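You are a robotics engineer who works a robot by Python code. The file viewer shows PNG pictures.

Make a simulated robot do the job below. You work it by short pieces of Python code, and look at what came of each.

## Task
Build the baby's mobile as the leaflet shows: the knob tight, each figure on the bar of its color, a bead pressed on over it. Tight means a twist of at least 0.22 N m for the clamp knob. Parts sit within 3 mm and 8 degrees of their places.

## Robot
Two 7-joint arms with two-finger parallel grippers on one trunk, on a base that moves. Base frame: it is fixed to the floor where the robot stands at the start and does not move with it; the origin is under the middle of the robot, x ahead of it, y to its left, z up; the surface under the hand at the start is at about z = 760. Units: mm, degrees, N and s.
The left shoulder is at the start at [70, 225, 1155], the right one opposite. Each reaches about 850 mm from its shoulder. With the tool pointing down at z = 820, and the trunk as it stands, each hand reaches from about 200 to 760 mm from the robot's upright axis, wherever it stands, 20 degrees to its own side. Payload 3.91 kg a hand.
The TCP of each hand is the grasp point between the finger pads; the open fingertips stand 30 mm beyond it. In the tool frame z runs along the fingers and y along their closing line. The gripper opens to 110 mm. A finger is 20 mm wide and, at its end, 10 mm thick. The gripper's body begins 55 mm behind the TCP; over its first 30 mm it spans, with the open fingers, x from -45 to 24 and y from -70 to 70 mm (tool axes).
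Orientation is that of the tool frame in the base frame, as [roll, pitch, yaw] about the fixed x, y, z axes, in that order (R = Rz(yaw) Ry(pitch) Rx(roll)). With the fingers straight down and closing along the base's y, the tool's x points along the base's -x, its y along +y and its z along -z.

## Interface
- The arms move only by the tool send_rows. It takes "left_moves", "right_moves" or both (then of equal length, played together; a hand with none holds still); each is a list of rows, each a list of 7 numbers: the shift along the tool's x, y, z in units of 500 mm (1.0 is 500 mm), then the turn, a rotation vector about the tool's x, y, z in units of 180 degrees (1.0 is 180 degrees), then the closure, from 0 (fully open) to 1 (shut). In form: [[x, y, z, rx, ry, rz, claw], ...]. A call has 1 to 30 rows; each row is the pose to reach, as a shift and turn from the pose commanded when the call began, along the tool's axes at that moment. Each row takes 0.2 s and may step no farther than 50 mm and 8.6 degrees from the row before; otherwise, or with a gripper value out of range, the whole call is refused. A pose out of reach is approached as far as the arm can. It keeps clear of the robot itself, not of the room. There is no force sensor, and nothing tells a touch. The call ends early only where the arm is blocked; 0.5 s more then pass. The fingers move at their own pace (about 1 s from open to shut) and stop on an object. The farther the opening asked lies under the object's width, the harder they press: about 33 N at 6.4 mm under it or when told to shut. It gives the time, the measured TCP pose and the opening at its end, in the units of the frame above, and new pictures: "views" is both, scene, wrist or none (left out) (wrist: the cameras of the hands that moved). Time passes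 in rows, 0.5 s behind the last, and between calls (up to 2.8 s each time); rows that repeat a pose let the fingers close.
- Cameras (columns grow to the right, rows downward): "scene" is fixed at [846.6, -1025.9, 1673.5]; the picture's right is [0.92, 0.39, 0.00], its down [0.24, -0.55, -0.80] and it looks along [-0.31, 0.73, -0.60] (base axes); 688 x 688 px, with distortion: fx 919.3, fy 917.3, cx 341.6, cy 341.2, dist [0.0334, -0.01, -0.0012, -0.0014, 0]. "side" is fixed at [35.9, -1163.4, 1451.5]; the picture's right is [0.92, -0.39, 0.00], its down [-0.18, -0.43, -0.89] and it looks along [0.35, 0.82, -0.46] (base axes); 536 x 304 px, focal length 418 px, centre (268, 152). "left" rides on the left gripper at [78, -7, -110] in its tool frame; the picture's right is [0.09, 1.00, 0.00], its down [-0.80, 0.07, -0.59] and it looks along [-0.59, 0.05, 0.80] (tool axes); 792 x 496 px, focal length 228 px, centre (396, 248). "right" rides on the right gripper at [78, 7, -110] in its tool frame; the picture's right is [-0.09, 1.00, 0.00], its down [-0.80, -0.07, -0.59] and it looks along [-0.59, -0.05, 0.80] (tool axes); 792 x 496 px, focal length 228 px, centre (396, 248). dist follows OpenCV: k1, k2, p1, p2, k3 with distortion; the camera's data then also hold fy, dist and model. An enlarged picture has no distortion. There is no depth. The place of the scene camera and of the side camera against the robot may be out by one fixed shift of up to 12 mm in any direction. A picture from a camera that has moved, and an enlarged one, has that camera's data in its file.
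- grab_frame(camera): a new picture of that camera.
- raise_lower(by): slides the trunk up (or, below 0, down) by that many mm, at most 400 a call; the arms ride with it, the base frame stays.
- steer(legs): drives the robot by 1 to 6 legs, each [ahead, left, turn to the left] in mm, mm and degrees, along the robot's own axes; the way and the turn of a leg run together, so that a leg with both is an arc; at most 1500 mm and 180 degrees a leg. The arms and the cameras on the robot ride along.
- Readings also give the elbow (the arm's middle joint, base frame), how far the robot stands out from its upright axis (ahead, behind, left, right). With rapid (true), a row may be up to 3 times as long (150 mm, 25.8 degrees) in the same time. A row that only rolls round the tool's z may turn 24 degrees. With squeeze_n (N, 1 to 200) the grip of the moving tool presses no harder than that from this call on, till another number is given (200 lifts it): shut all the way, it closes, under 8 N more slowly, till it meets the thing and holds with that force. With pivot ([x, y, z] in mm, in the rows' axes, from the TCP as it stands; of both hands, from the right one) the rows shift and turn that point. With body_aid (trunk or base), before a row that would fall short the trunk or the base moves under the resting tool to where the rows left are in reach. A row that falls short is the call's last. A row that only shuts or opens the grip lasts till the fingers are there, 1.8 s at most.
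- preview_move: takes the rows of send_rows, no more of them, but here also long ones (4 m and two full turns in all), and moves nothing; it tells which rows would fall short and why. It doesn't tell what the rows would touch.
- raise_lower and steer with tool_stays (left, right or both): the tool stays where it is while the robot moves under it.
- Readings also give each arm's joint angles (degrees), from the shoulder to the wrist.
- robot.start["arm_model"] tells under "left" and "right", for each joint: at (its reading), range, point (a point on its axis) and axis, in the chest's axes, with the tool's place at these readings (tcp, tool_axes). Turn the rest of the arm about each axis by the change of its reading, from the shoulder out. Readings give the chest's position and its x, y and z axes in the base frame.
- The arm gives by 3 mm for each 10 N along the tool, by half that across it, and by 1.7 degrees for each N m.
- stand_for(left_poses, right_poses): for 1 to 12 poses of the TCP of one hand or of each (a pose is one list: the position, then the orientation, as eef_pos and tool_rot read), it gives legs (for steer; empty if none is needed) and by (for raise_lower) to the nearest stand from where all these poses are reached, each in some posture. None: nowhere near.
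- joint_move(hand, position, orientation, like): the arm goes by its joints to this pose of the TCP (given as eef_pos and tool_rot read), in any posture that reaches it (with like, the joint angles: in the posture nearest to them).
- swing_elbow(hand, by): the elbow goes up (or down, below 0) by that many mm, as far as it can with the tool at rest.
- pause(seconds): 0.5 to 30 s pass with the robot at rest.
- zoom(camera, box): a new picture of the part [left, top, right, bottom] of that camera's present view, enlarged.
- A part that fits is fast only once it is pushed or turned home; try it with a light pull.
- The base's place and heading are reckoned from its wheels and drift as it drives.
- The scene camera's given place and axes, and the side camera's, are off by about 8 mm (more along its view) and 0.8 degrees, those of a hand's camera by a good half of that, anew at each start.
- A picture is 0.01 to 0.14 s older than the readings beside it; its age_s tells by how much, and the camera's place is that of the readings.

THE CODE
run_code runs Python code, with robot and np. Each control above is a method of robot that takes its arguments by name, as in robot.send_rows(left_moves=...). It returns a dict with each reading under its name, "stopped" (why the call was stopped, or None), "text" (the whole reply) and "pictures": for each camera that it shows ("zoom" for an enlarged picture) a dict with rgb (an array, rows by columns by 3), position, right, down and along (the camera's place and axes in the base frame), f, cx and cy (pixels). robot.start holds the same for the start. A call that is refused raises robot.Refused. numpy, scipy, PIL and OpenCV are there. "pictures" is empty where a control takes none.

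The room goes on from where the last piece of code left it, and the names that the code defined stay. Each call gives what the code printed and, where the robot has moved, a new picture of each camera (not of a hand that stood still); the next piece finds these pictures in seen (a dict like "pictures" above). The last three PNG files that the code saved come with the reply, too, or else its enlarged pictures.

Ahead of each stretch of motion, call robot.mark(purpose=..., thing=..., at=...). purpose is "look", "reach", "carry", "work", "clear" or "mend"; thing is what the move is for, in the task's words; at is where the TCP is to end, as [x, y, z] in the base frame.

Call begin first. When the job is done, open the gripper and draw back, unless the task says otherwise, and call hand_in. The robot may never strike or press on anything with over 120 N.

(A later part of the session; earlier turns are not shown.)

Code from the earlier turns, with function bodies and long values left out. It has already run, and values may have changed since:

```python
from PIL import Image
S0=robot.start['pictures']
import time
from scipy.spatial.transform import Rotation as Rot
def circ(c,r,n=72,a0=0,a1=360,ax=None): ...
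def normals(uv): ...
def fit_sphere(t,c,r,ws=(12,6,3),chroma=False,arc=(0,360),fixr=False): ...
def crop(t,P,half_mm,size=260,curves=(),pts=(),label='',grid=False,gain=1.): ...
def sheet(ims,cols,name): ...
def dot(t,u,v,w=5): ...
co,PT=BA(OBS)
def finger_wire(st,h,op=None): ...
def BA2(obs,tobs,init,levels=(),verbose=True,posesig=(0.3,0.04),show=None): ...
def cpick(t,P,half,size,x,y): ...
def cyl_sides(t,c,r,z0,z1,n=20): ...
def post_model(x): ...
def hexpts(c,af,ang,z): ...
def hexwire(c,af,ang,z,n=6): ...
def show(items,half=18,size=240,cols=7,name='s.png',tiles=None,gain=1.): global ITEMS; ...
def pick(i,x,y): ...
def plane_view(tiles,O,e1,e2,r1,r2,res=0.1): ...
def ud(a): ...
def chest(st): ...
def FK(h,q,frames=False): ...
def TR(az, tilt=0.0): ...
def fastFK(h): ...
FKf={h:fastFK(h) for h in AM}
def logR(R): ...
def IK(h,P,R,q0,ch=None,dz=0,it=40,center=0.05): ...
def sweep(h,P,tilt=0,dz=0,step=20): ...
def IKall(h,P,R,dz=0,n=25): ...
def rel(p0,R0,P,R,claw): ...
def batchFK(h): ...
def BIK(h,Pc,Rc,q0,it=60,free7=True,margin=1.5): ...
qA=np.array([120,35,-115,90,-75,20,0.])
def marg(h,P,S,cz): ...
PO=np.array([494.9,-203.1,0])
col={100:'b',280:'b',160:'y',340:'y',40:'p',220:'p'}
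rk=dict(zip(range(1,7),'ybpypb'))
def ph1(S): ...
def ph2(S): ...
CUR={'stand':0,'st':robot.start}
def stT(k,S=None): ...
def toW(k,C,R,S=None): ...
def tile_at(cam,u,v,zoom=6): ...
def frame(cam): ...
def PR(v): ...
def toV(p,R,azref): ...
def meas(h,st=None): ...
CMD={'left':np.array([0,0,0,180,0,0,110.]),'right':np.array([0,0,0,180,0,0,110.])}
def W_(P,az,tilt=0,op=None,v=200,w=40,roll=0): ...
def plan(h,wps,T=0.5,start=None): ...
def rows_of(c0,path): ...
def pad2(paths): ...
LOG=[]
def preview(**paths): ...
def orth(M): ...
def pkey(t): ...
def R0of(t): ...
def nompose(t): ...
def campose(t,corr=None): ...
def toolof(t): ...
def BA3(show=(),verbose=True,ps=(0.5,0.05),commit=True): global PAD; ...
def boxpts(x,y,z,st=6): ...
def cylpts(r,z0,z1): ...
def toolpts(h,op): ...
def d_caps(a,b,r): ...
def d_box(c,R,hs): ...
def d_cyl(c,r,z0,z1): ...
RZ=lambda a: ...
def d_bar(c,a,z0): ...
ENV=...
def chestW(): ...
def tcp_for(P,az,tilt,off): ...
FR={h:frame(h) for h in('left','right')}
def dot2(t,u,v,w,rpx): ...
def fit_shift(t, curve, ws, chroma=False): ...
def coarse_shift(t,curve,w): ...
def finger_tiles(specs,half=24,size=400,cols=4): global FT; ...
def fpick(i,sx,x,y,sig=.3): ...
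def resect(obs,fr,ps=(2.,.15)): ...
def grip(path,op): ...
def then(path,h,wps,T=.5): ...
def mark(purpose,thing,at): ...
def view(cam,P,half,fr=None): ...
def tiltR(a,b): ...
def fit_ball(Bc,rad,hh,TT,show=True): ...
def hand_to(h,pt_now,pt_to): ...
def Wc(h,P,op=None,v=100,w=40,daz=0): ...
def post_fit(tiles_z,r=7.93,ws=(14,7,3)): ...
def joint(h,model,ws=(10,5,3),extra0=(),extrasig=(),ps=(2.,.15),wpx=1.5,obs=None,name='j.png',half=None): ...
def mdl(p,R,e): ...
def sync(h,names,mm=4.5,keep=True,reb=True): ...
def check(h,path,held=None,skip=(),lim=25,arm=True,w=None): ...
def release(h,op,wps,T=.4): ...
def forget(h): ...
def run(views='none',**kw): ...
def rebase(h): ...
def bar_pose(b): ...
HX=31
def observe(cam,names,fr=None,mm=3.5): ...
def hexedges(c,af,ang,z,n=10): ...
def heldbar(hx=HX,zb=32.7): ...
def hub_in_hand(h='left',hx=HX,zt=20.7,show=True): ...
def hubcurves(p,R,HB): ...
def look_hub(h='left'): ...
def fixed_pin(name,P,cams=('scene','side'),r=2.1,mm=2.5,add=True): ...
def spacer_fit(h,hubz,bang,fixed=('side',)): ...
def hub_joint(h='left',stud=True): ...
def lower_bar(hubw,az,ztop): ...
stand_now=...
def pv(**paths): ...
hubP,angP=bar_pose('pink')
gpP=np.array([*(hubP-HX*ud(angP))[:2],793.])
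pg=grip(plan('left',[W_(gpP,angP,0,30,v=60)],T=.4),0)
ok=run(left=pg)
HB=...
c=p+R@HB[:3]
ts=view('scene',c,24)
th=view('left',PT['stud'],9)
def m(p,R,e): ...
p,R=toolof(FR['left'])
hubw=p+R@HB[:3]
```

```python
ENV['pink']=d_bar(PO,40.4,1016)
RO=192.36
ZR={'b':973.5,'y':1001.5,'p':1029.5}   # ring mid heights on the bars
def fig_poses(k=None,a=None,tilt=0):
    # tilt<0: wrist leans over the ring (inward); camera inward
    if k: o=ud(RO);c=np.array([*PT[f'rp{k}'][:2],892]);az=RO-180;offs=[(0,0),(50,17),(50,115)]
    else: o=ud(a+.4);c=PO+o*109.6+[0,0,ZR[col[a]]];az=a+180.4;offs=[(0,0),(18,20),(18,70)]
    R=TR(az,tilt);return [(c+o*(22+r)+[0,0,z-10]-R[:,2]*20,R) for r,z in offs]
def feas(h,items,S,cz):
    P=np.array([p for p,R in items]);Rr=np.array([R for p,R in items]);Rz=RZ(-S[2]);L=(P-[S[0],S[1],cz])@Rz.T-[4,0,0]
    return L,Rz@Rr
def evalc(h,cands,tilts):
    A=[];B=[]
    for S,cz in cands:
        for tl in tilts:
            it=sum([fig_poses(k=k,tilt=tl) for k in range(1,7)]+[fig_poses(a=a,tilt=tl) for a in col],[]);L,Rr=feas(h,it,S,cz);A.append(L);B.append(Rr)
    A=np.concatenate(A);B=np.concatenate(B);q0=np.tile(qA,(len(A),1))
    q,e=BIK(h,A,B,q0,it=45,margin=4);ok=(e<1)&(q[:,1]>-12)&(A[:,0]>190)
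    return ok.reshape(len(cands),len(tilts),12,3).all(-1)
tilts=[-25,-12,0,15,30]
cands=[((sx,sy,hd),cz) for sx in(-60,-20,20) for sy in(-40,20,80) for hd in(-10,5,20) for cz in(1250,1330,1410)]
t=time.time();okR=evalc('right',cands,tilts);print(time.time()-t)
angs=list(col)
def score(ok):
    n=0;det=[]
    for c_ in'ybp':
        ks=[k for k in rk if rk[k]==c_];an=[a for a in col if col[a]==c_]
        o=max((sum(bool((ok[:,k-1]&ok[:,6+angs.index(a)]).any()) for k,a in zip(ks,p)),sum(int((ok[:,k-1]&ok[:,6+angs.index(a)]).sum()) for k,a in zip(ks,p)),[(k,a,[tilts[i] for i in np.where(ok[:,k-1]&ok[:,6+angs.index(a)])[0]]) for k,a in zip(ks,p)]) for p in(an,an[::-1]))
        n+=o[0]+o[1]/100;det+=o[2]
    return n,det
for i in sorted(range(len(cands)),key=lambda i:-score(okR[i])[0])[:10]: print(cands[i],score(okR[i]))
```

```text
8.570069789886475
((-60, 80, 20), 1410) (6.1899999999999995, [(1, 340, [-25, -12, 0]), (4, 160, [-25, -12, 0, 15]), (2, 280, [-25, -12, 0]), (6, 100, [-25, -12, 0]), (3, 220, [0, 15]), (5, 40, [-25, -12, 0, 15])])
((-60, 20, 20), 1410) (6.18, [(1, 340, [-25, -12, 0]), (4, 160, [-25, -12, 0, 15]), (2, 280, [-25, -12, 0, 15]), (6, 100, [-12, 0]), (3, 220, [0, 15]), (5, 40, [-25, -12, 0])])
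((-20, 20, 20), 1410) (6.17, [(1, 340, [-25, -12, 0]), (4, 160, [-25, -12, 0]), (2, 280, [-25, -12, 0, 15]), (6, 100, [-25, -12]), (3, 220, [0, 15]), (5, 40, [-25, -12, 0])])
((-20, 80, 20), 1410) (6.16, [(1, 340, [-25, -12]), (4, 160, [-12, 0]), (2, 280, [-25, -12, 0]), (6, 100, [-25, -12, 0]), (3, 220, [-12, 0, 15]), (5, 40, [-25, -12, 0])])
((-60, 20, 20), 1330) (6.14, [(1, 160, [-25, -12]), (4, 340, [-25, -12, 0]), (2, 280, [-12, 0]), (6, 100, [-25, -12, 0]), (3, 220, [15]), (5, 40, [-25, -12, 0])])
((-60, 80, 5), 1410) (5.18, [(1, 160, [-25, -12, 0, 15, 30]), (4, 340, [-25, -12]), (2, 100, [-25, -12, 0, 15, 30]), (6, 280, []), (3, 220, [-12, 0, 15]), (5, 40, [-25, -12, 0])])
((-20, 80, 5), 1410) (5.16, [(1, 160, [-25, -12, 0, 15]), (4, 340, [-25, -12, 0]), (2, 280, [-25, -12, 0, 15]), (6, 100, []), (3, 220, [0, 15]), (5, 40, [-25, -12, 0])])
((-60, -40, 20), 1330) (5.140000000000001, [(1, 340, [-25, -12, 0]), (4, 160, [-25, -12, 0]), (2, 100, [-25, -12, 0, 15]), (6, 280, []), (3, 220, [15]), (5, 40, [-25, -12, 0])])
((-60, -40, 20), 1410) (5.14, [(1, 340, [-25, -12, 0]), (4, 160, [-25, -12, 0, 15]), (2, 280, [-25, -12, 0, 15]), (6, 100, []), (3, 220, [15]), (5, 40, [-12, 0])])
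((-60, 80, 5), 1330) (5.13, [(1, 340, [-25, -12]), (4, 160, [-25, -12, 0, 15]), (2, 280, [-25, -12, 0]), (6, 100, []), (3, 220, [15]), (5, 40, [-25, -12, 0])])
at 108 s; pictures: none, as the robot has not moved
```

```python
c=CMD['left'];Ch=PO+ud(100.5)*92+[0,0,965.7];hp=tcp_for(Ch,100.5,-45,[0,0,20]);zt=TR(100.5,-45)[:,2]
p0=release('left',38,[Wc('left',c[:3]+[0,0,42],v=130)])
pL=plan('left',[W_([465,-140,1092],65,-15,v=160),W_(hp-zt*62,100.5,-45,40,v=160),W_(hp-zt*42,100.5,-45,40,v=90)],start=p0[-1])
check('left',np.vstack([p0,pL]))
if pv(left=np.vstack([p0,pL])):
    mark('clear','pink bar',p0[-1]);run(left=p0)
    mark('reach','blue bar (to steady the stand while the knob is turned)',hp);run(left=pL)
    sync('left',['b1','b2','b3','knob','p100','p280'],mm=4)
    stand_now()
    sheet([crop(view(c,P,40),P,36,520,curves=[circ(PO+[0,0,1027.7],16.95,36),circ(PT['stud'],2.9,12),circ(PO+[0,0,999.7],16.95,36)],label=c,gain=1.2) for c,P in(('scene',PO+[0,0,1015]),('side',PO+[0,0,1015]))],2,'h.png')
```

```text
left 18 rows; near: [(('finger', 'pink'), (-0.9, 0.0)), (('finger', 'spB'), (9.7, 0.0)), (('finger', 'blue'), (13.6, 18.0)), (('finger', 'post'), (15.3, 0.0)), (('finger', 'yel'), (18.4, 1.0))] ikerr 0.0 q [102.  58. -94. 128. -45.  13.  89.]
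preview 18 rows: every row is in reach
left t 110.0 meas [ 472.58 -225.61 1088.39   40.78    0.1     0.5 ] err [ 1.19 -1.11 -2.34 -0.05  0.01  0.14] op 37.9 q [141.0, -11.6, -111.5, 80.0, -66.2, 54.6, 44.4] cz 1155.1
left t 113.0 meas [ 469.52  -71.21 1009.6   100.79  -45.     -0.09] err [-0.98 -1.18  0.06  0.29  0.   -0.09] op 40.0 q [106.6, 58.5, -99.2, 129.3, -42.5, 13.0, 90.6] cz 1155.4
b1 [-0.86  0.49] 12.54  | b2 [-0.95  0.49] 8.96  | b3 [-1.58  0.47] 8.85  | p100 [-1.03  0.23] 0.41  | 
dp [ 0.93 -0.13 -0.49  0.01  0.03  0.  ] res [0.2, 0.2, 0.1, 0.1]
left true [ 470.06  -69.97 1010.27  100.69  -44.95   -0.15] true-cmd [-0.44  0.06  0.73  0.19  0.05 -0.15] total [-2.83  4.52  0.58  0.25  0.26  0.02]
scene stud shift [0.   0.12 0.  ] 0.18
at 113 s; pictures: scene, left, side, obs.png, h.png
```

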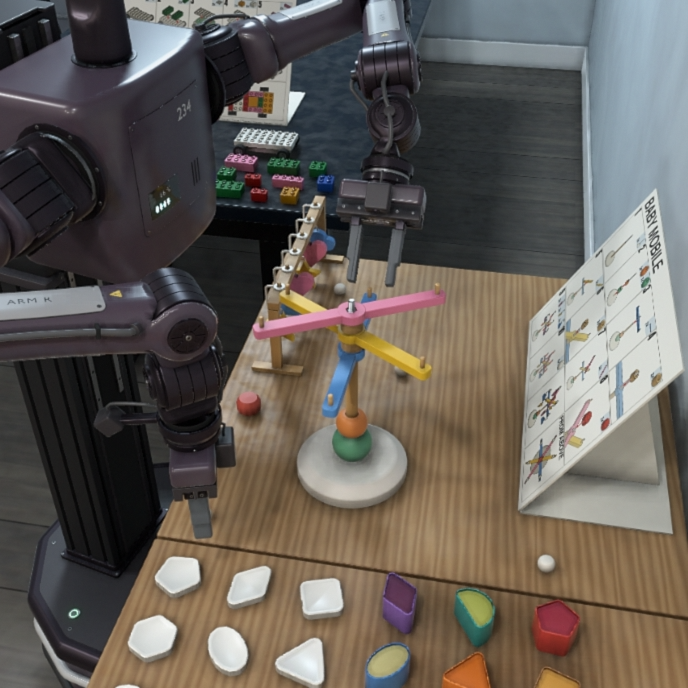

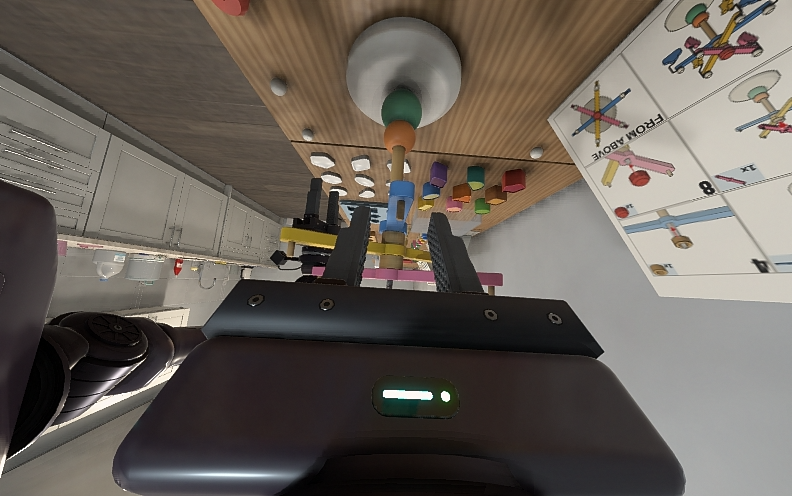

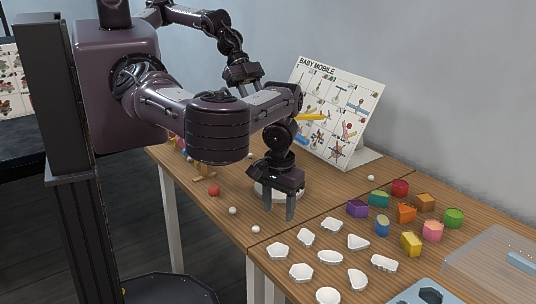

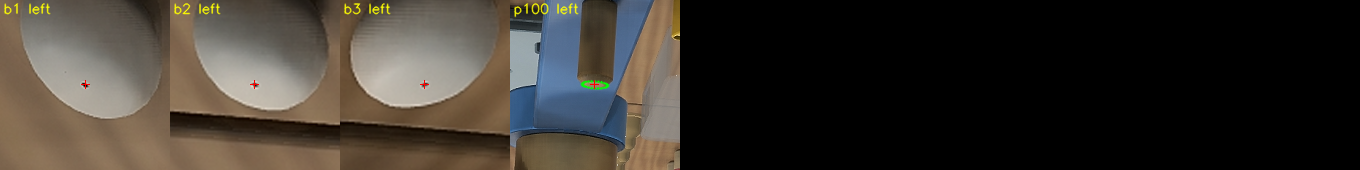

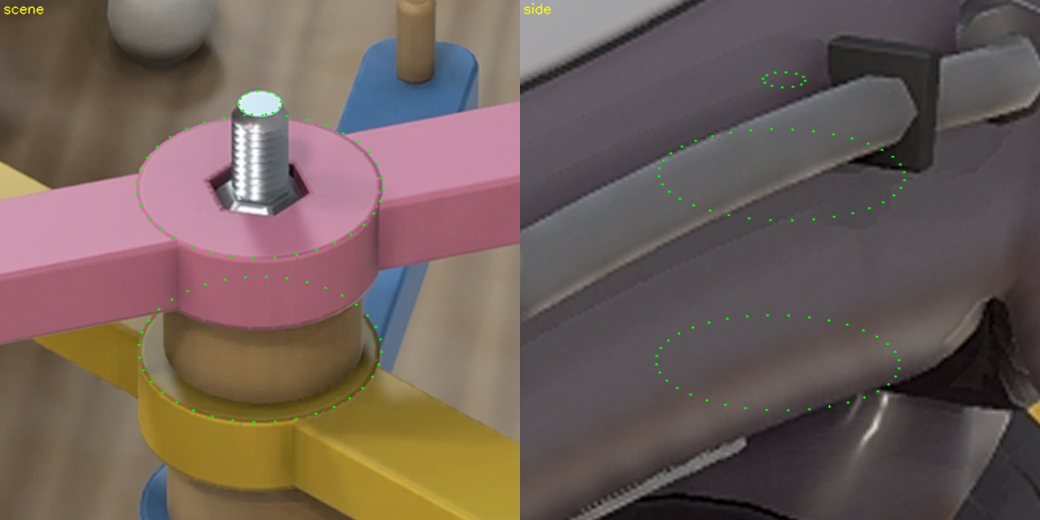

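```python
ch=chestW()
for h in CMD:
    q=np.array(CUR['st'][h+'_joint angles'])
    for dz in(60,120,180,240): q,e=IK(h,CMD[h][:3],PR(CMD[h]),q,ch=ch,dz=dz)
    print(h,q.round(0),round(e,1))
gpK=np.array([*PT['knob'][:2],794.3])
pR=plan('right',[W_([325,-320,850],255,0,58,v=170),W_(gpK+[0,-20,45],290,0,58,v=170),W_(gpK+[0,0,28],292,0,58,v=80)])
pg=grip(plan('right',[W_(gpK,292,0,52,v=60)],T=.4,start=pR[-1]),0)
pc=plan('right',[W_(gpK+[-3,4,35],295,0,v=110),W_([294,-130,900],305,0,v=180),W_([294,-130,1030],335,0,v=200),W_([340,-145,1090],370,0,v=200),W_(PO+[0,0,1093],474,0,v=200),W_(PO+[0,0,1081],484,0,v=50)],start=pg[-1])
qq=q.copy();out=[]
for v in np.vstack([pR,pg,pc]): qq,e=IK('right',v[:3],PR(v),qq,ch=ch,dz=240,it=14,center=.02);out.append((qq.copy(),e))
print(max(e for _,e in out),np.min([o[0] for o in out],0).round(0),np.max([o[0] for o in out],0).round(0))
check('right',np.vstack([pR,pg,pc]),skip=['knob'],w=36,arm=False,lim=35)
```

```text
left [ 47.  51. -77. 110. -38.  -6.  49.] 0.0
right [ 40.  66. -82. 100. -54. -25.  85.] 0.0
5.999899738140184e-13 [  30.   14. -121.   89.  -82.  -54. -136.] [109.  65. -82. 130. -51.   9.  84.]
right 50 rows; near: [(('finger', 'table'), (4.3, 21.0)), (('finger', 'post'), (13.5, 50.0)), (('body', 'yel'), (20.4, 12.0)), (('finger', 'pink'), (22.0, 50.0)), (('body', 'rail'), (25.2, 24.3)), (('body', 'leg0'), (27.0, 24.3)), (('body', 'pink'), (27.9, 8.3)), (('finger', 'toys'), (28.7, 1.7))] ikerr 0 q [ 129.   79. -136.  132.  -80.    0.  110.]
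at 113 s; pictures: none, as the robot has not moved
```

```python
mark('reach','knob',gpK)
r=robot.raise_lower(by=240,tool_stays='both');CUR['st']=r;print(r['text'])
for h in CMD: print(h,(meas(h)-CMD[h][:6]).round(2))
sync('right',['b1','b2','knob','b4'],mm=5)
pR=plan('right',[W_([322,-320,850],255,0,58,v=170),W_(gpK+[-3,-25,45],290,0,58,v=170),W_(gpK+[0,0,30],292,0,58,v=80)])
check('right',pR,skip=['knob'],lim=35);print(pv(right=pR))
```

```text
clock: 117.1
left_eef_pos: [470.0, -71.2, 1008.7]
left_tool_rot: [179.9, 45.0, 100.8]
left_opening: 40.0
left_joint angles: [78.8, 49.1, -117.3, 112.5, -16.9, -1.1, 62.3]
left_elbow: [336.3, 339.7, 1344.5]
right_eef_pos: [393.8, -416.6, 869.7]
right_tool_rot: [179.8, 0.0, -149.8]
right_opening: 53.4
right_joint angles: [86.6, 55.6, -143.7, 104.4, -34.5, -13.8, 102.2]
right_elbow: [307.9, -568.4, 1365.8]
trunk travel left (down, up): [-890.0, 50.0]
robot x, y, heading: [61.9, -101.4, 0.1]
stands out: [460.0, 265.0, 516.0, 547.0]
chest position: [65.3, -100.2, 1392.8]
chest axes: [[1.0, -0.0005, -0.0036], [0.0005, 1.0, 0.0005], [0.0036, -0.0005, 1.0]]
left [-0.44 -0.24 -1.57  0.1  -0.05  0.06]
right [-1.71 -0.58 -0.31  0.18  0.   -0.2 ]
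b1 [-0.07 -0.65] 9.96  | b2 [ 0.06 -0.65] 12.1  | knob [-0.31 -0.62] 7.97  | b4 [-0.33 -0.91] 4.4  | 
dp [-0.21  0.71 -0.32 -0.02  0.01 -0.02] res [0.3, 0.2, 0.3, 0.1]
right true [ 394.81 -415.34  869.91  210.31    0.03   -0.24] true-cmd [-0.19 -0.34 -0.09  0.31  0.03 -0.24] total [-1.32  1.81  1.36  0.23  0.17 -0.22]
right 15 rows; near: [(('arm', 'yel'), (5.9, 15.0)), (('arm', 'pink'), (19.2, 9.0)), (('body', 'yel'), (22.9, 12.0)), (('finger', 'toys'), (28.5, 1.7)), (('body', 'pink'), (31.2, 8.3)), (('finger', 'table'), (34.3, 15.0))] ikerr 0.0 q [  45.   25. -103.   96.  -58.  -43.   41.]
preview 15 rows: every row is in reach
True
at 117 s; pictures: scene, side, obs.png
```

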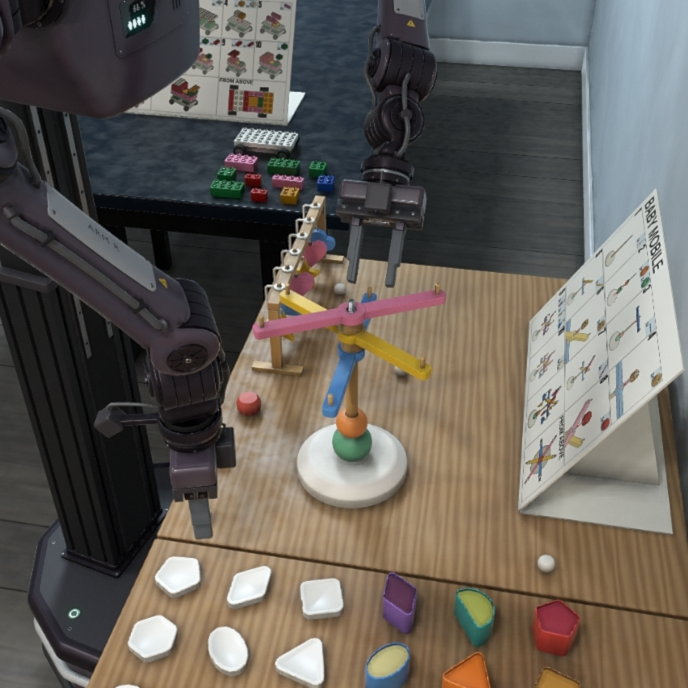

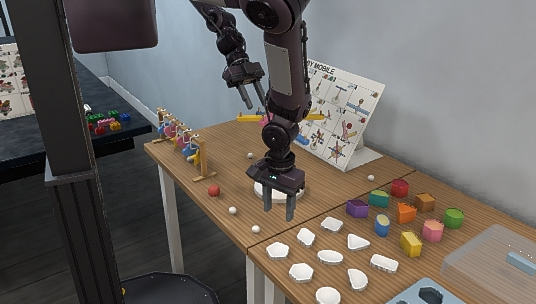

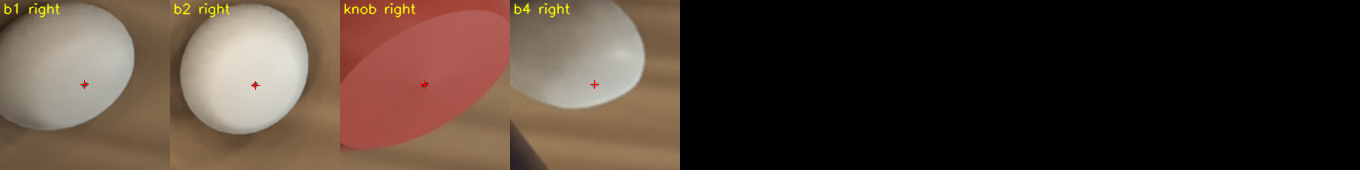

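```python
def cyl_ax(c,a,r,hl):
    e1=np.cross(a,[.3,.5,.8]);e1/=np.linalg.norm(e1);e2=np.cross(a,e1)
    return np.concatenate([circ(c+a*s,r,20,ax=(e1,e2)) for s in np.linspace(-hl,hl,max(3,int(hl/8)))]+[circ(c+a*s,r/2,10,ax=(e1,e2)) for s in(-hl,hl)])
def armpts(h,q,ch=None):
    ch=ch or chestW();T,RT,pts,ax=FKf[h](np.array(q,float));pts=pts@ch[1].T+ch[0];ax=ax@ch[1].T
    d=pts[4]-pts[3];L=np.linalg.norm(d);u=pts[3]-pts[2];
    return {'j6':cyl_ax(pts[5],ax[5],39,46),'j5':cyl_ax(pts[4],ax[4],44,52),'fore':cyl_ax((pts[3]+pts[4])/2,d/L,50,L/2),'elbow':cyl_ax(pts[3],ax[3],58,65),'upper':cyl_ax((pts[2]+pts[3])/2,u/np.linalg.norm(u),55,np.linalg.norm(u)/2)},pts
ap,pts=armpts('right',CUR['st']['right_joint angles']);print(pts.round(0))
ims=[]
for c in('scene','side'):
    t=view(c,pts[5],150);ims.append(crop(t,pts[5],140,600,curves=[ap['j6'],ap['j5'],ap['fore']]))
sheet(ims,2,'s.png')
ch=chestW();q0=np.array(CUR['st']['right_joint angles'])
for zz in(0,30,80):
  P=gpK+[0,0,zz] if zz<80 else np.array([296,-133,880.]);print('z',P[2])
  for q3 in(-145,-130,-115,-100,-80):
    q=np.array([60,25,q3,96,-45,-35,41.])
    for it in range(6): q[2]=q3;q,e=IK('right',P,TR(292),q,ch=ch,it=8,center=0)
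    ap,pts=armpts('right',q);print(q.round(0),round(e,1),'j5',pts[4].round(0),{k:round(float(min(ENV[b](v).min() for b in('yel','pink','blue')))) for k,v in ap.items() if k in('j6','j5','fore')})
```

```text
[[ 130. -253. 1393.]
 [ 130. -323. 1393.]
 [ 181. -398. 1390.]
 [ 308. -564. 1366.]
 [ 403. -428. 1134.]
 [ 391. -415. 1061.]
 [ 391. -414. 1006.]]
z 794.3
[  69.    3. -142.   93.  -37.  -23.   66.] 0.0 j5 [ 339. -153. 1053.] {'j6': 34, 'j5': 11, 'fore': 17}
[  60.   13. -129.   92.  -44.  -30.   55.] 0.0 j5 [ 345. -161. 1049.] {'j6': 35, 'j5': 6, 'fore': 12}
[  51.   20. -115.   91.  -50.  -37.   44.] 0.0 j5 [ 350. -171. 1044.] {'j6': 34, 'j5': 1, 'fore': 18}
[  40.   24. -101.   90.  -53.  -44.   33.] 0.0 j5 [ 352. -182. 1038.] {'j6': 26, 'j5': -4, 'fore': 28}
[ 25.  27. -82.  90. -54. -54.  18.] 0.0 j5 [ 347. -199. 1028.] {'j6': 18, 'j5': 4, 'fore': 31}
z 824.3
[  73.    4. -141.   99.  -40.  -23.   70.] 0.0 j5 [ 339. -151. 1083.] {'j6': 34, 'j5': 22, 'fore': 42}
[  65.   14. -129.   98.  -48.  -30.   59.] 0.0 j5 [ 346. -158. 1079.] {'j6': 37, 'j5': 20, 'fore': 35}
[  54.   21. -115.   97.  -54.  -37.   49.] 0.0 j5 [ 352. -167. 1074.] {'j6': 37, 'j5': 14, 'fore': 31}
[  43.   25. -101.   96.  -59.  -45.   40.] 0.0 j5 [ 355. -177. 1068.] {'j6': 34, 'j5': 9, 'fore': 34}
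[ 27.  28. -81.  95. -63. -55.  27.] 0.0 j5 [ 355. -192. 1058.] {'j6': 23, 'j5': -1, 'fore': 36}
z 880.0
[  82.   -0. -139.  109.  -45.  -22.   81.] 0.0 j5 [ 323. -127. 1140.] {'j6': 61, 'j5': 80, 'fore': 99}
[  72.   10. -127.  107.  -55.  -29.   72.] 0.0 j5 [ 332. -130. 1136.] {'j6': 68, 'j5': 70, 'fore': 90}
[  60.   18. -114.  106.  -65.  -36.   64.] 0.0 j5 [ 340. -136. 1131.] {'j6': 71, 'j5': 63, 'fore': 80}
[  48.   22. -101.  104.  -72.  -44.   57.] 0.0 j5 [ 347. -143. 1124.] {'j6': 74, 'j5': 57, 'fore': 69}
[ 31.  24. -81. 103. -81. -55.  48.] 0.0 j5 [ 354. -154. 1113.] {'j6': 74, 'j5': 50, 'fore': 56}
at 117 s; pictures: s.png
```

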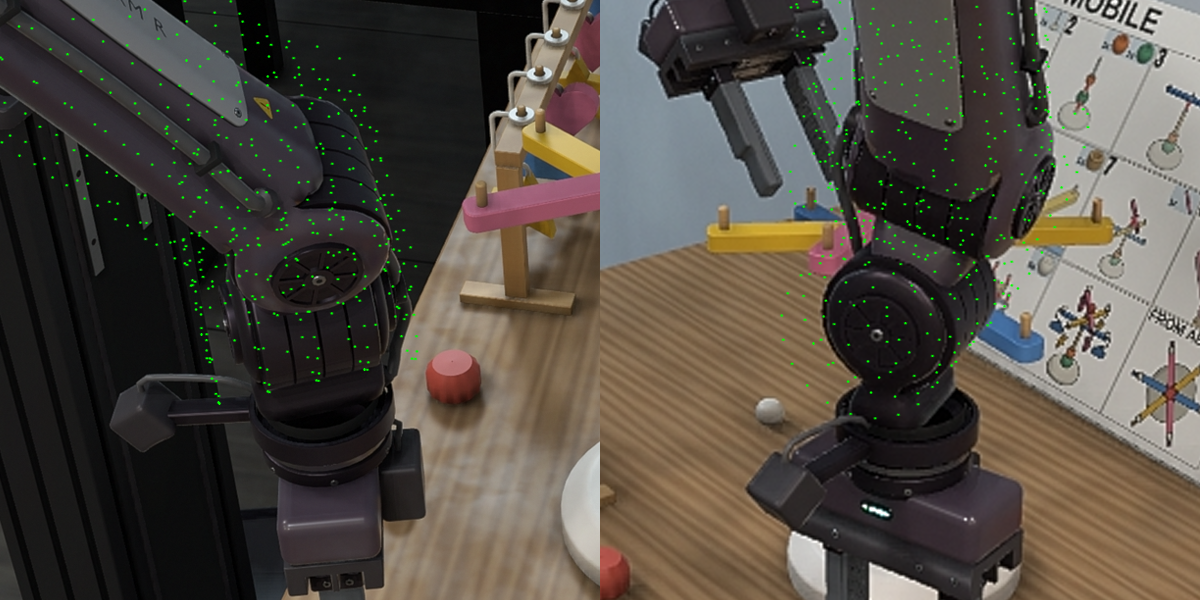

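```python
for dz in(0,-50,-100,-150):
  for zz in(0,30):
    out=[]
    for q3 in(-145,-130,-115,-100,-85):
        q=np.array([70,25,q3,106,-45,-25,41.])
        for it in range(6): q[2]=q3;q,e=IK('right',gpK+[0,0,zz],TR(292),q,ch=ch,dz=dz,it=8,center=0)
        ap,pts=armpts('right',q,(ch[0]+[0,0,dz],ch[1]));out.append((int(q[2]),int(q[1]),int(q[5]),round(e),min(round(float(min(ENV[b](v).min() for b in('yel','pink','blue')))) for k,v in ap.items())))
    print(dz,zz,out)
print([(r['right_joint angles'][2],r['left_joint angles'][2]) for r,_,_ in LOG])
```

```text
0 0 [(-142, 2, -23, 0, 10), (-129, 12, -29, 0, 6), (-115, 19, -36, 0, 1), (-101, 24, -44, 0, -3), (-86, 26, -51, 0, -2)]
0 30 [(-141, 3, -23, 0, 22), (-129, 13, -29, 0, 20), (-115, 20, -36, 0, 14), (-101, 25, -44, 0, 9), (-86, 27, -51, 0, 2)]
-50 0 [(-141, 3, -22, 0, 8), (-129, 13, -29, 0, 6), (-115, 20, -36, 0, 1), (-101, 25, -43, 0, -4), (-86, 27, -51, 0, 0)]
-50 30 [(-140, 3, -21, 0, 21), (-128, 13, -28, 0, 20), (-115, 21, -35, 0, 16), (-101, 25, -42, 0, 8), (-86, 27, -50, 0, 2)]
-100 0 [(-139, 2, -20, 0, 7), (-128, 13, -26, 0, 6), (-115, 21, -33, 0, 2), (-101, 25, -41, 0, 1), (-86, 27, -48, 0, 2)]
-100 30 [(-138, 2, -18, 0, 26), (-127, 13, -24, 0, 19), (-114, 20, -31, 0, 17), (-101, 25, -38, 0, 12), (-91, 26, -43, 0, 7)]
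-150 0 [(-137, 2, -16, 0, 8), (-127, 12, -22, 0, 5), (-114, 20, -29, 0, 5), (-101, 24, -35, 0, 2), (-96, 25, -38, 0, -1)]
-150 30 [(-136, 2, -13, 0, 21), (-126, 12, -18, 0, 25), (-114, 19, -24, 0, 19), (-100, 24, -31, 0, 15), (-100, 24, -31, 0, 15)]
[(-144.8, -128.9), (-144.5, -134.6), (-144.6, -93.9), (-144.4, -102.6), (-144.7, -118.9), (-143.6, -118.5), (-143.5, -123.0), (-143.5, -121.9), (-143.6, -94.9), (-143.7, -102.7), (-143.5, -115.9), (-143.4, -114.5), (-143.7, -124.4), (-143.7, -125.8), (-143.4, -108.6), (-143.5, -105.7), (-143.4, -112.5), (-143.4, -110.6), (-122.8, -124.8), (-123.5, -124.8), (-119.0, -124.8), (-121.4, -124.8), (-119.6, -124.8), (-135.9, -125.0), (-136.0, -108.5), (-136.0, -109.5), (-136.0, -108.8), (-136.2, -127.1), (-135.8, -126.7), (-136.1, -110.4), (-136.1, -111.6), (-136.1, -111.2), (-136.2, -127.7), (-136.2, -128.3), (-136.0, -110.4), (-136.0, -110.8), (-136.1, -111.5), (-136.1, -99.2)]
at 117 s; pictures: none, as the robot has not moved
```

```python
def check(h,path,held=None,skip=(),lim=25,arm=True,w=None,start=None,q0=None,center=0.):
    w=CUR['st'][h+'_opening'] if w is None else w
    full=np.vstack([CMD[h] if start is None else start,path]);full[full[:,6]<1,6]=w
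    full=np.vstack([np.linspace(a,b,3,endpoint=False) for a,b in zip(full,full[1:])]+[full[-1:]]);best={}
    q=np.array(CUR['st'][h+'_joint angles'] if q0 is None else q0);ch=chestW();emax=0;cache={}
    for i,v in enumerate(full):
        R=PR(v);k=round(v[6])
        if k not in cache: cache[k]=toolpts(h,k)
        d=dict(cache[k])
        if held is not None: d['held']=held
        d={n:P@R.T+v[:3] for n,P in d.items()}
        if arm:
            q,e=IK(h,v[:3],R,q,ch=ch,it=8,center=center);emax=max(emax,e)
            if i%3==0: d.update(armpts(h,q,ch)[0])
        for n,P in d.items():
            c0=P.mean(0);rad=np.linalg.norm(P-c0,axis=1).max()
            for en,f in ENV.items():
                if en in skip or f(c0[None])[0]-rad>lim: continue
                m=f(P).min()
                if m<best.get((n,en),(lim,))[0]: best[n,en]=(round(float(m),1),round(i/3,1))
    print(h,len(path),'rows; near:',sorted(best.items(),key=lambda kv:kv[1][0]),'ikerr',round(emax,1),'q',q.round(0));return q
gpK=np.array([*PT['knob'][:2],795.3])
pR=plan('right',[W_([305,-350,860],255,0,58,v=170),W_(gpK+[-22,-60,50],285,0,58,v=170),W_(gpK+[0,0,34],292,0,58,v=90)])
q=check('right',pR,skip=['knob'],lim=35);pv(right=pR)
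check('right',plan('right',[W_(gpK,292,0,58)],start=pR[-1]),start=pR[-1],q0=q,skip=['knob'],lim=30);
```

```text
right 16 rows; near: [(('j5', 'yel'), (22.2, 16.0)), (('body', 'yel'), (24.8, 15.0)), (('finger', 'toys'), (29.1, 1.7))] ikerr 0.0 q [  70.    9. -135.   99.  -44.  -27.   65.]
preview 16 rows: every row is in reach
right 4 rows; near: [(('finger', 'table'), (5.3, 4.0)), (('j5', 'yel'), (11.1, 4.0)), (('fore', 'yel'), (14.9, 4.0)), (('body', 'yel'), (24.9, 4.0))] ikerr 0.0 q [  66.    7. -137.   92.  -40.  -26.   62.]
at 117 s; pictures: scene, side
```

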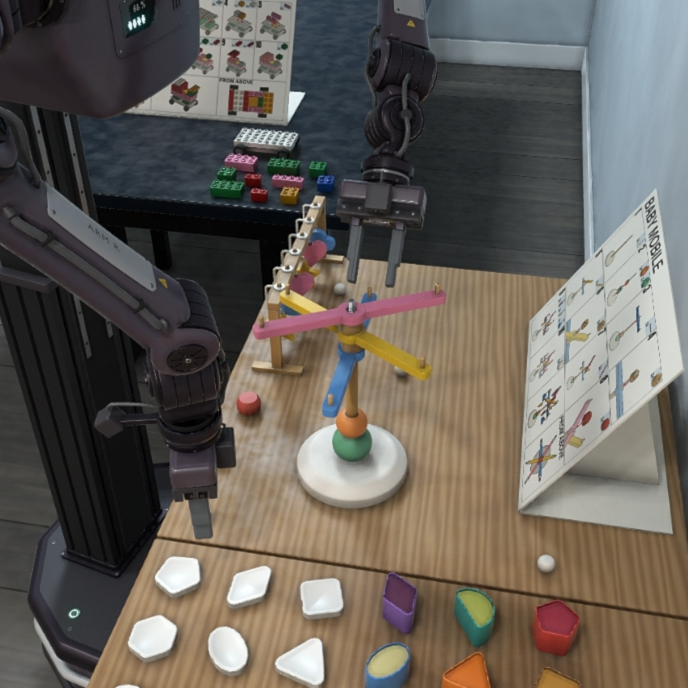

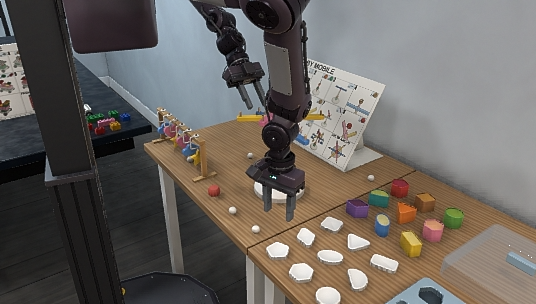

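```python
sync('left',['b1','b2','b3','p100'],mm=4)
observe.ims=[];ob=observe('scene',['p100','p280'],S0['scene'],2)
pL=grip(plan('left',[W_(hp,100.5,-45,32,v=50)],T=.4),0);pL=np.vstack([pL,np.repeat(pL[-1:],4,0)])
mark('reach','knob (right hand); blue bar, to steady the stand (left hand)',gpK)
run(left=pL,right=pR)
sync('right',['b1','b2','knob','b6','b4','b5'],mm=5)
ap,pts=armpts('right',CUR['st']['right_joint angles']);print({k:round(float(min(ENV[b](v).min() for b in('yel','pink','blue')))) for k,v in ap.items()})
ye=PO+ud(160.4)*115+[0,0,1005]
sheet([crop(view(c,ye,90),ye,85,600,curves=[ap['j5']]) for c in('scene','side')],2,'s.png')
```

```text
b1 [1.45 0.63] 10.5  | b2 [1.24 0.69] 6.85  | b3 [-0.13  1.88] 7.76  | p100 [0.37 0.02] 0.29  | 
dp [-0.4   0.46 -0.71  0.14  0.03 -0.16] res [0.2, 0.3, 0.2, 0.1]
left true [ 470.12  -70.09 1009.26  100.7   -44.95   -0.11] true-cmd [ 0.06 -0.11 -1.01  0.01 -0.    0.04] total [-2.76  4.41 -0.43  0.25  0.26  0.06]
p100 [0.22 0.05] 0.34  | p280 [-0.32  0.28] 0.41  | 
left t 121.4 meas [475.71 -98.01 980.19 100.29 -45.1    0.11] err [-0.2   1.22  0.35 -0.21 -0.1   0.11] op 17.2 q [74.4, 41.3, -117.0, 105.2, -14.1, -1.7, 62.0] cz 1394.8
right t 121.4 meas [ 307.98 -150.95  829.71  291.38   -0.      0.1 ] err [-0.93  1.08  0.41 -0.62 -0.    0.1 ] op 57.7 q [57.6, 19.0, -119.1, 98.2, -53.1, -35.8, 53.9] cz 1394.8
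b1 [ 0.35 -0.41] 9.84  | knob [ 0.02 -0.38] 12.94  | b4 [-0.55 -0.76] 6.86  | 
dp [-0.21  0.34  0.09 -0.01  0.07 -0.12] res [0.2, 0.2, 0.0]
right true [ 308.93 -151.15  831.21  291.6    -0.12    0.08] true-cmd [ 0.02  0.88  1.91 -0.4  -0.12  0.08] total [-1.29  2.69  3.27 -0.17  0.05 -0.14]
{'j6': 41, 'j5': 23, 'fore': 37, 'elbow': 171, 'upper': 185}
at 121 s; pictures: scene, right, left, side, obs.png, s.png
```

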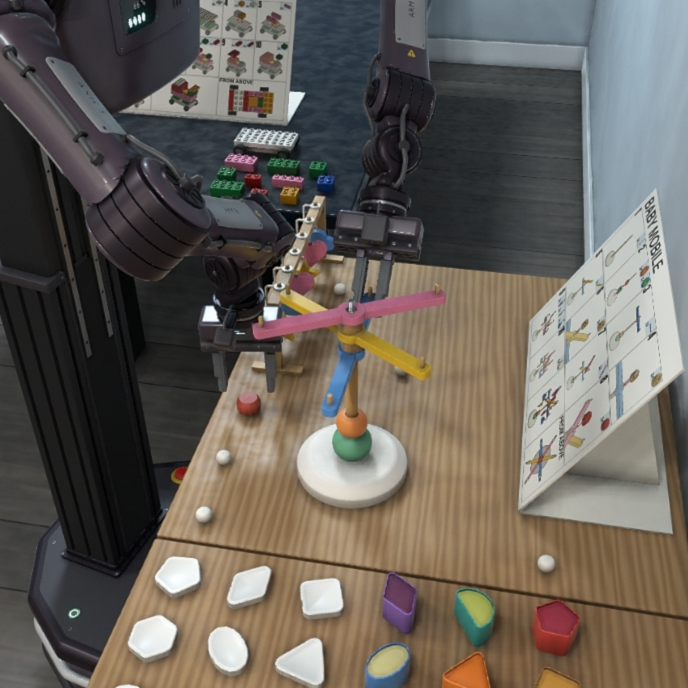

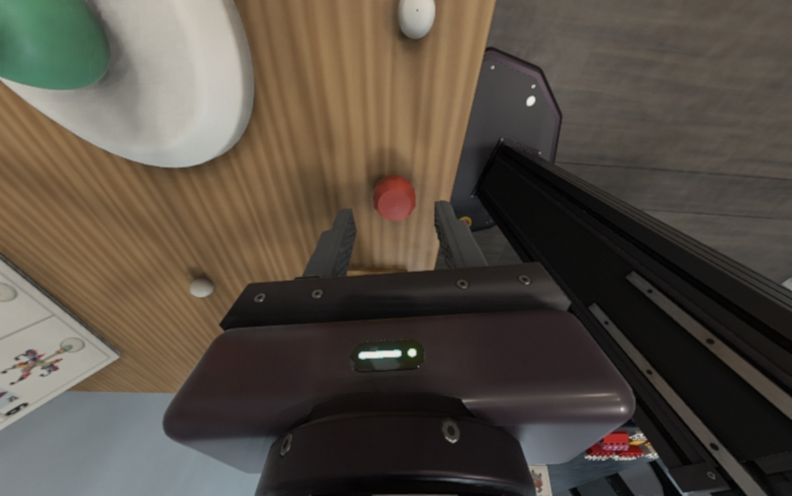

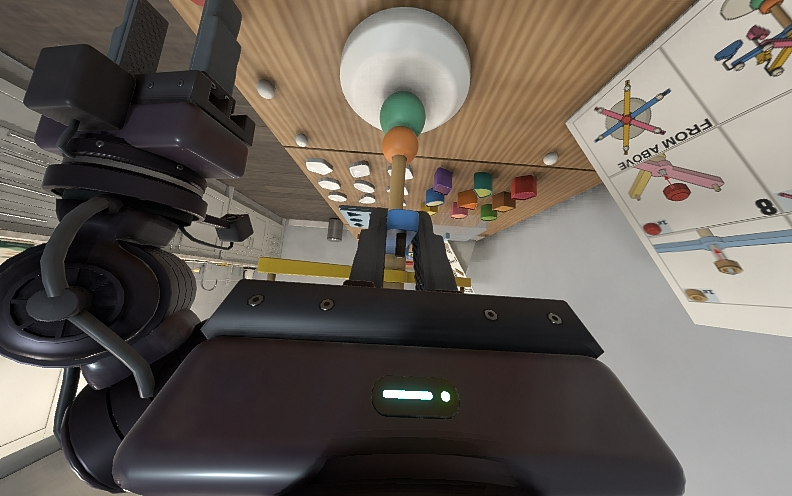

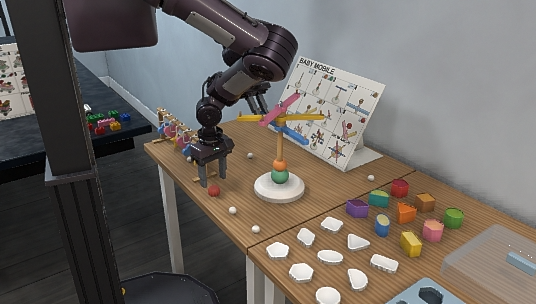

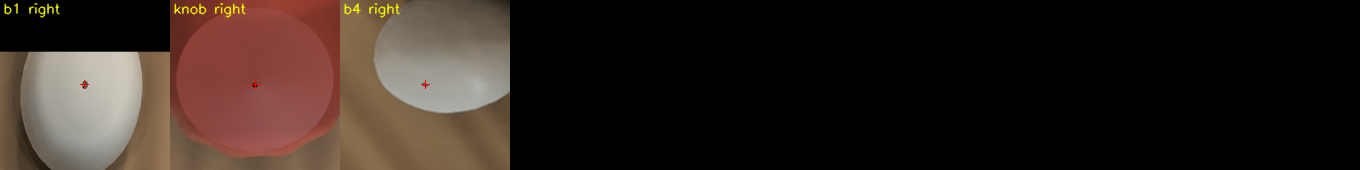

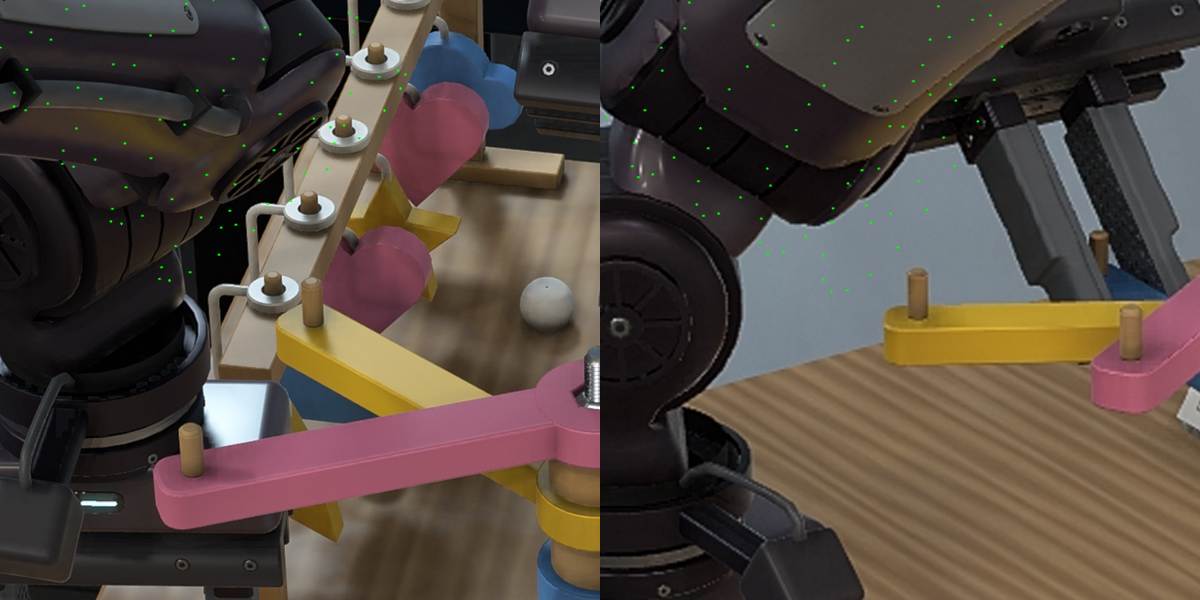

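```python
def armpts(h,q,ch=None):
    ch=ch or chestW();T,RT,pts,ax=FKf[h](np.array(q,float));pts=pts@ch[1].T+ch[0]+[3,0,0];ax=ax@ch[1].T
    d=pts[4]-pts[3];L=np.linalg.norm(d);u=pts[3]-pts[2];
    return {'j6':cyl_ax(pts[5],ax[5],37,42),'j5':np.concatenate([cyl_ax(pts[4],ax[4],37,36),cyl_ax(pts[4],ax[4],31,56)]),'fore':cyl_ax((pts[3]+pts[4])/2+0*d,d/L,50,L/2-12),'elbow':cyl_ax(pts[3],ax[3],58,65),'upper':cyl_ax((pts[2]+pts[3])/2,u/np.linalg.norm(u),55,np.linalg.norm(u)/2)},pts
ap,pts=armpts('right',CUR['st']['right_joint angles'])
sheet([crop(view(c,pts[4]-[0,0,30],110),pts[4]-[0,0,30],105,700,curves=[ap['j5'],ap['fore'][-120:-20]],gain=1.5) for c in('scene','side')],2,'s.png')
check('right',plan('right',[W_(gpK,292,0,58)]),skip=['knob'],lim=30);
```

```text
right 4 rows; near: [(('j5', 'yel'), (-2.9, 4.0)), (('finger', 'table'), (5.3, 4.0)), (('body', 'yel'), (24.9, 4.0)), (('fore', 'yel'), (26.5, 4.0))] ikerr 0.0 q [  55.   17. -121.   91.  -47.  -34.   48.]
at 121 s; pictures: s.png
```

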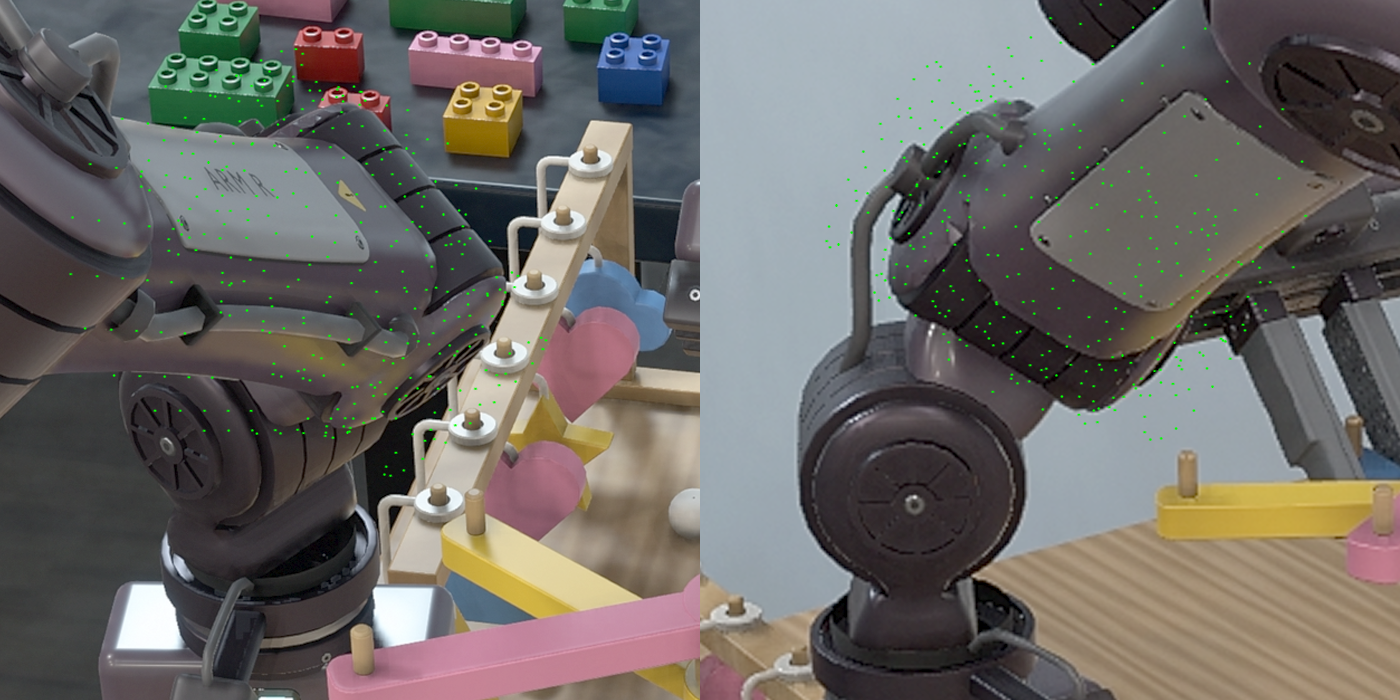

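```python
def armpts(h,q,ch=None):
    ch=ch or chestW();T,RT,pts,ax=FKf[h](np.array(q,float));pts=pts@ch[1].T+ch[0]+[3,0,0];ax=ax@ch[1].T
    d=pts[4]-pts[3];L=np.linalg.norm(d);u=pts[3]-pts[2];e1=ax[4]-d*(ax[4]@d)/L**2;e1/=np.linalg.norm(e1);e2=np.cross(d/L,e1)
    fore=np.concatenate([pts[3]+d*s+np.outer(np.cos(np.radians(np.arange(0,360,20))),e1)*52+np.outer(np.sin(np.radians(np.arange(0,360,20))),e2)*38 for s in np.linspace(0,.95,24)])
    return {'j6':cyl_ax(pts[5],ax[5],37,42),'j5':np.concatenate([cyl_ax(pts[4],ax[4],36,36),cyl_ax(pts[4],ax[4],32,44)]),'fore':fore,'elbow':cyl_ax(pts[3],ax[3],58,65),'upper':cyl_ax((pts[2]+pts[3])/2,u/np.linalg.norm(u),55,np.linalg.norm(u)/2)},pts
print(CUR['st']['right_elbow'])
for q3 in(-119,-128,-136,-143):
  for zz in(34,0):
    q=np.array(CUR['st']['right_joint angles'])
    for it in range(12): q[2]=q3;q,e=IK('right',gpK+[-3,0,zz],TR(292),q,it=8,center=0,ch=chestW())
    ap,pts=armpts('right',q);print(zz,q.round(0),pts[3].round(0),{k:round(float(min(ENV[b](v).min() for b in('yel','pink','blue')))) for k,v in ap.items() if k in('j6','j5','fore')})
```

```text
[371.1, -404.6, 1234.8]
34 [  57.   19. -119.   98.  -53.  -36.   53.] [ 372. -405. 1231.] {'j6': 40, 'j5': 25, 'fore': 46}
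0 [  53.   18. -119.   91.  -48.  -36.   47.] [ 359. -400. 1212.] {'j6': 37, 'j5': 5, 'fore': 30}
34 [  64.   14. -128.   98.  -49.  -31.   59.] [ 393. -381. 1256.] {'j6': 40, 'j5': 29, 'fore': 49}
0 [  59.   13. -128.   91.  -45.  -31.   54.] [ 381. -377. 1233.] {'j6': 37, 'j5': 12, 'fore': 25}
34 [  70.    8. -136.   99.  -44.  -27.   66.] [ 409. -353. 1279.] {'j6': 38, 'j5': 32, 'fore': 54}
0 [  64.    8. -136.   92.  -41.  -27.   61.] [ 397. -352. 1253.] {'j6': 38, 'j5': 15, 'fore': 25}
34 [  75.    2. -142.  100.  -39.  -23.   72.] [ 419. -324. 1300.] {'j6': 36, 'j5': 37, 'fore': 59}
0 [  69.    3. -143.   93.  -37.  -23.   67.] [ 407. -325. 1271.] {'j6': 35, 'j5': 17, 'fore': 27}
at 121 s; pictures: none, as the robot has not moved
```

```python
mark('reach','knob',gpK)
r=robot.swing_elbow(hand='right',by=45);CUR['st']=r;print(r['right_joint angles'],r['right_elbow'],(meas('right')-CMD['right'][:6]).round(2))
sync('right',['b1','knob','b4'],mm=4)
pg=grip(plan('right',[W_(gpK,292,0,50,v=55)],T=.4),0)
check('right',pg[:-1],skip=['knob'],lim=30)
t=view('right',PT['knob']-[0,0,8],26);Image.fromarray(crop(t,PT['knob']-[0,0,8],24,600,curves=[circ(PT['knob'],13.5,36),circ(PT['knob']-[0,0,6],18,36),circ(PT['knob']-[0,0,24],18,36)],gain=1.4)).save('s.png')
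```

```text
[68.4, 10.3, -133.2, 99.6, -45.6, -28.4, 64.9] [403.4, -365.1, 1270.6] [-0.45  0.5  -1.5  -0.32  0.12  0.01]
b1 [ 0.66 -0.79] 10.21  | knob [ 0.22 -0.53] 12.94  | b4 [-0.67 -0.96] 6.9  | 
dp [-0.41  0.43  0.37 -0.01  0.08 -0.16] res [0.2, 0.2, 0.0]
right true [ 309.39 -150.64  831.14  291.57   -0.12    0.13] true-cmd [ 0.46  0.51 -0.07 -0.02  0.01  0.05] total [-0.83  3.2   3.2  -0.2   0.06 -0.09]
right 6 rows; near: [(('finger', 'table'), (5.3, 6.0)), (('j5', 'yel'), (12.3, 6.0)), (('body', 'yel'), (24.9, 6.0)), (('fore', 'yel'), (25.3, 6.0))] ikerr 0.0 q [  65.    9. -136.   92.  -41.  -27.   60.]
at 122 s; pictures: scene, side, obs.png, s.png
```

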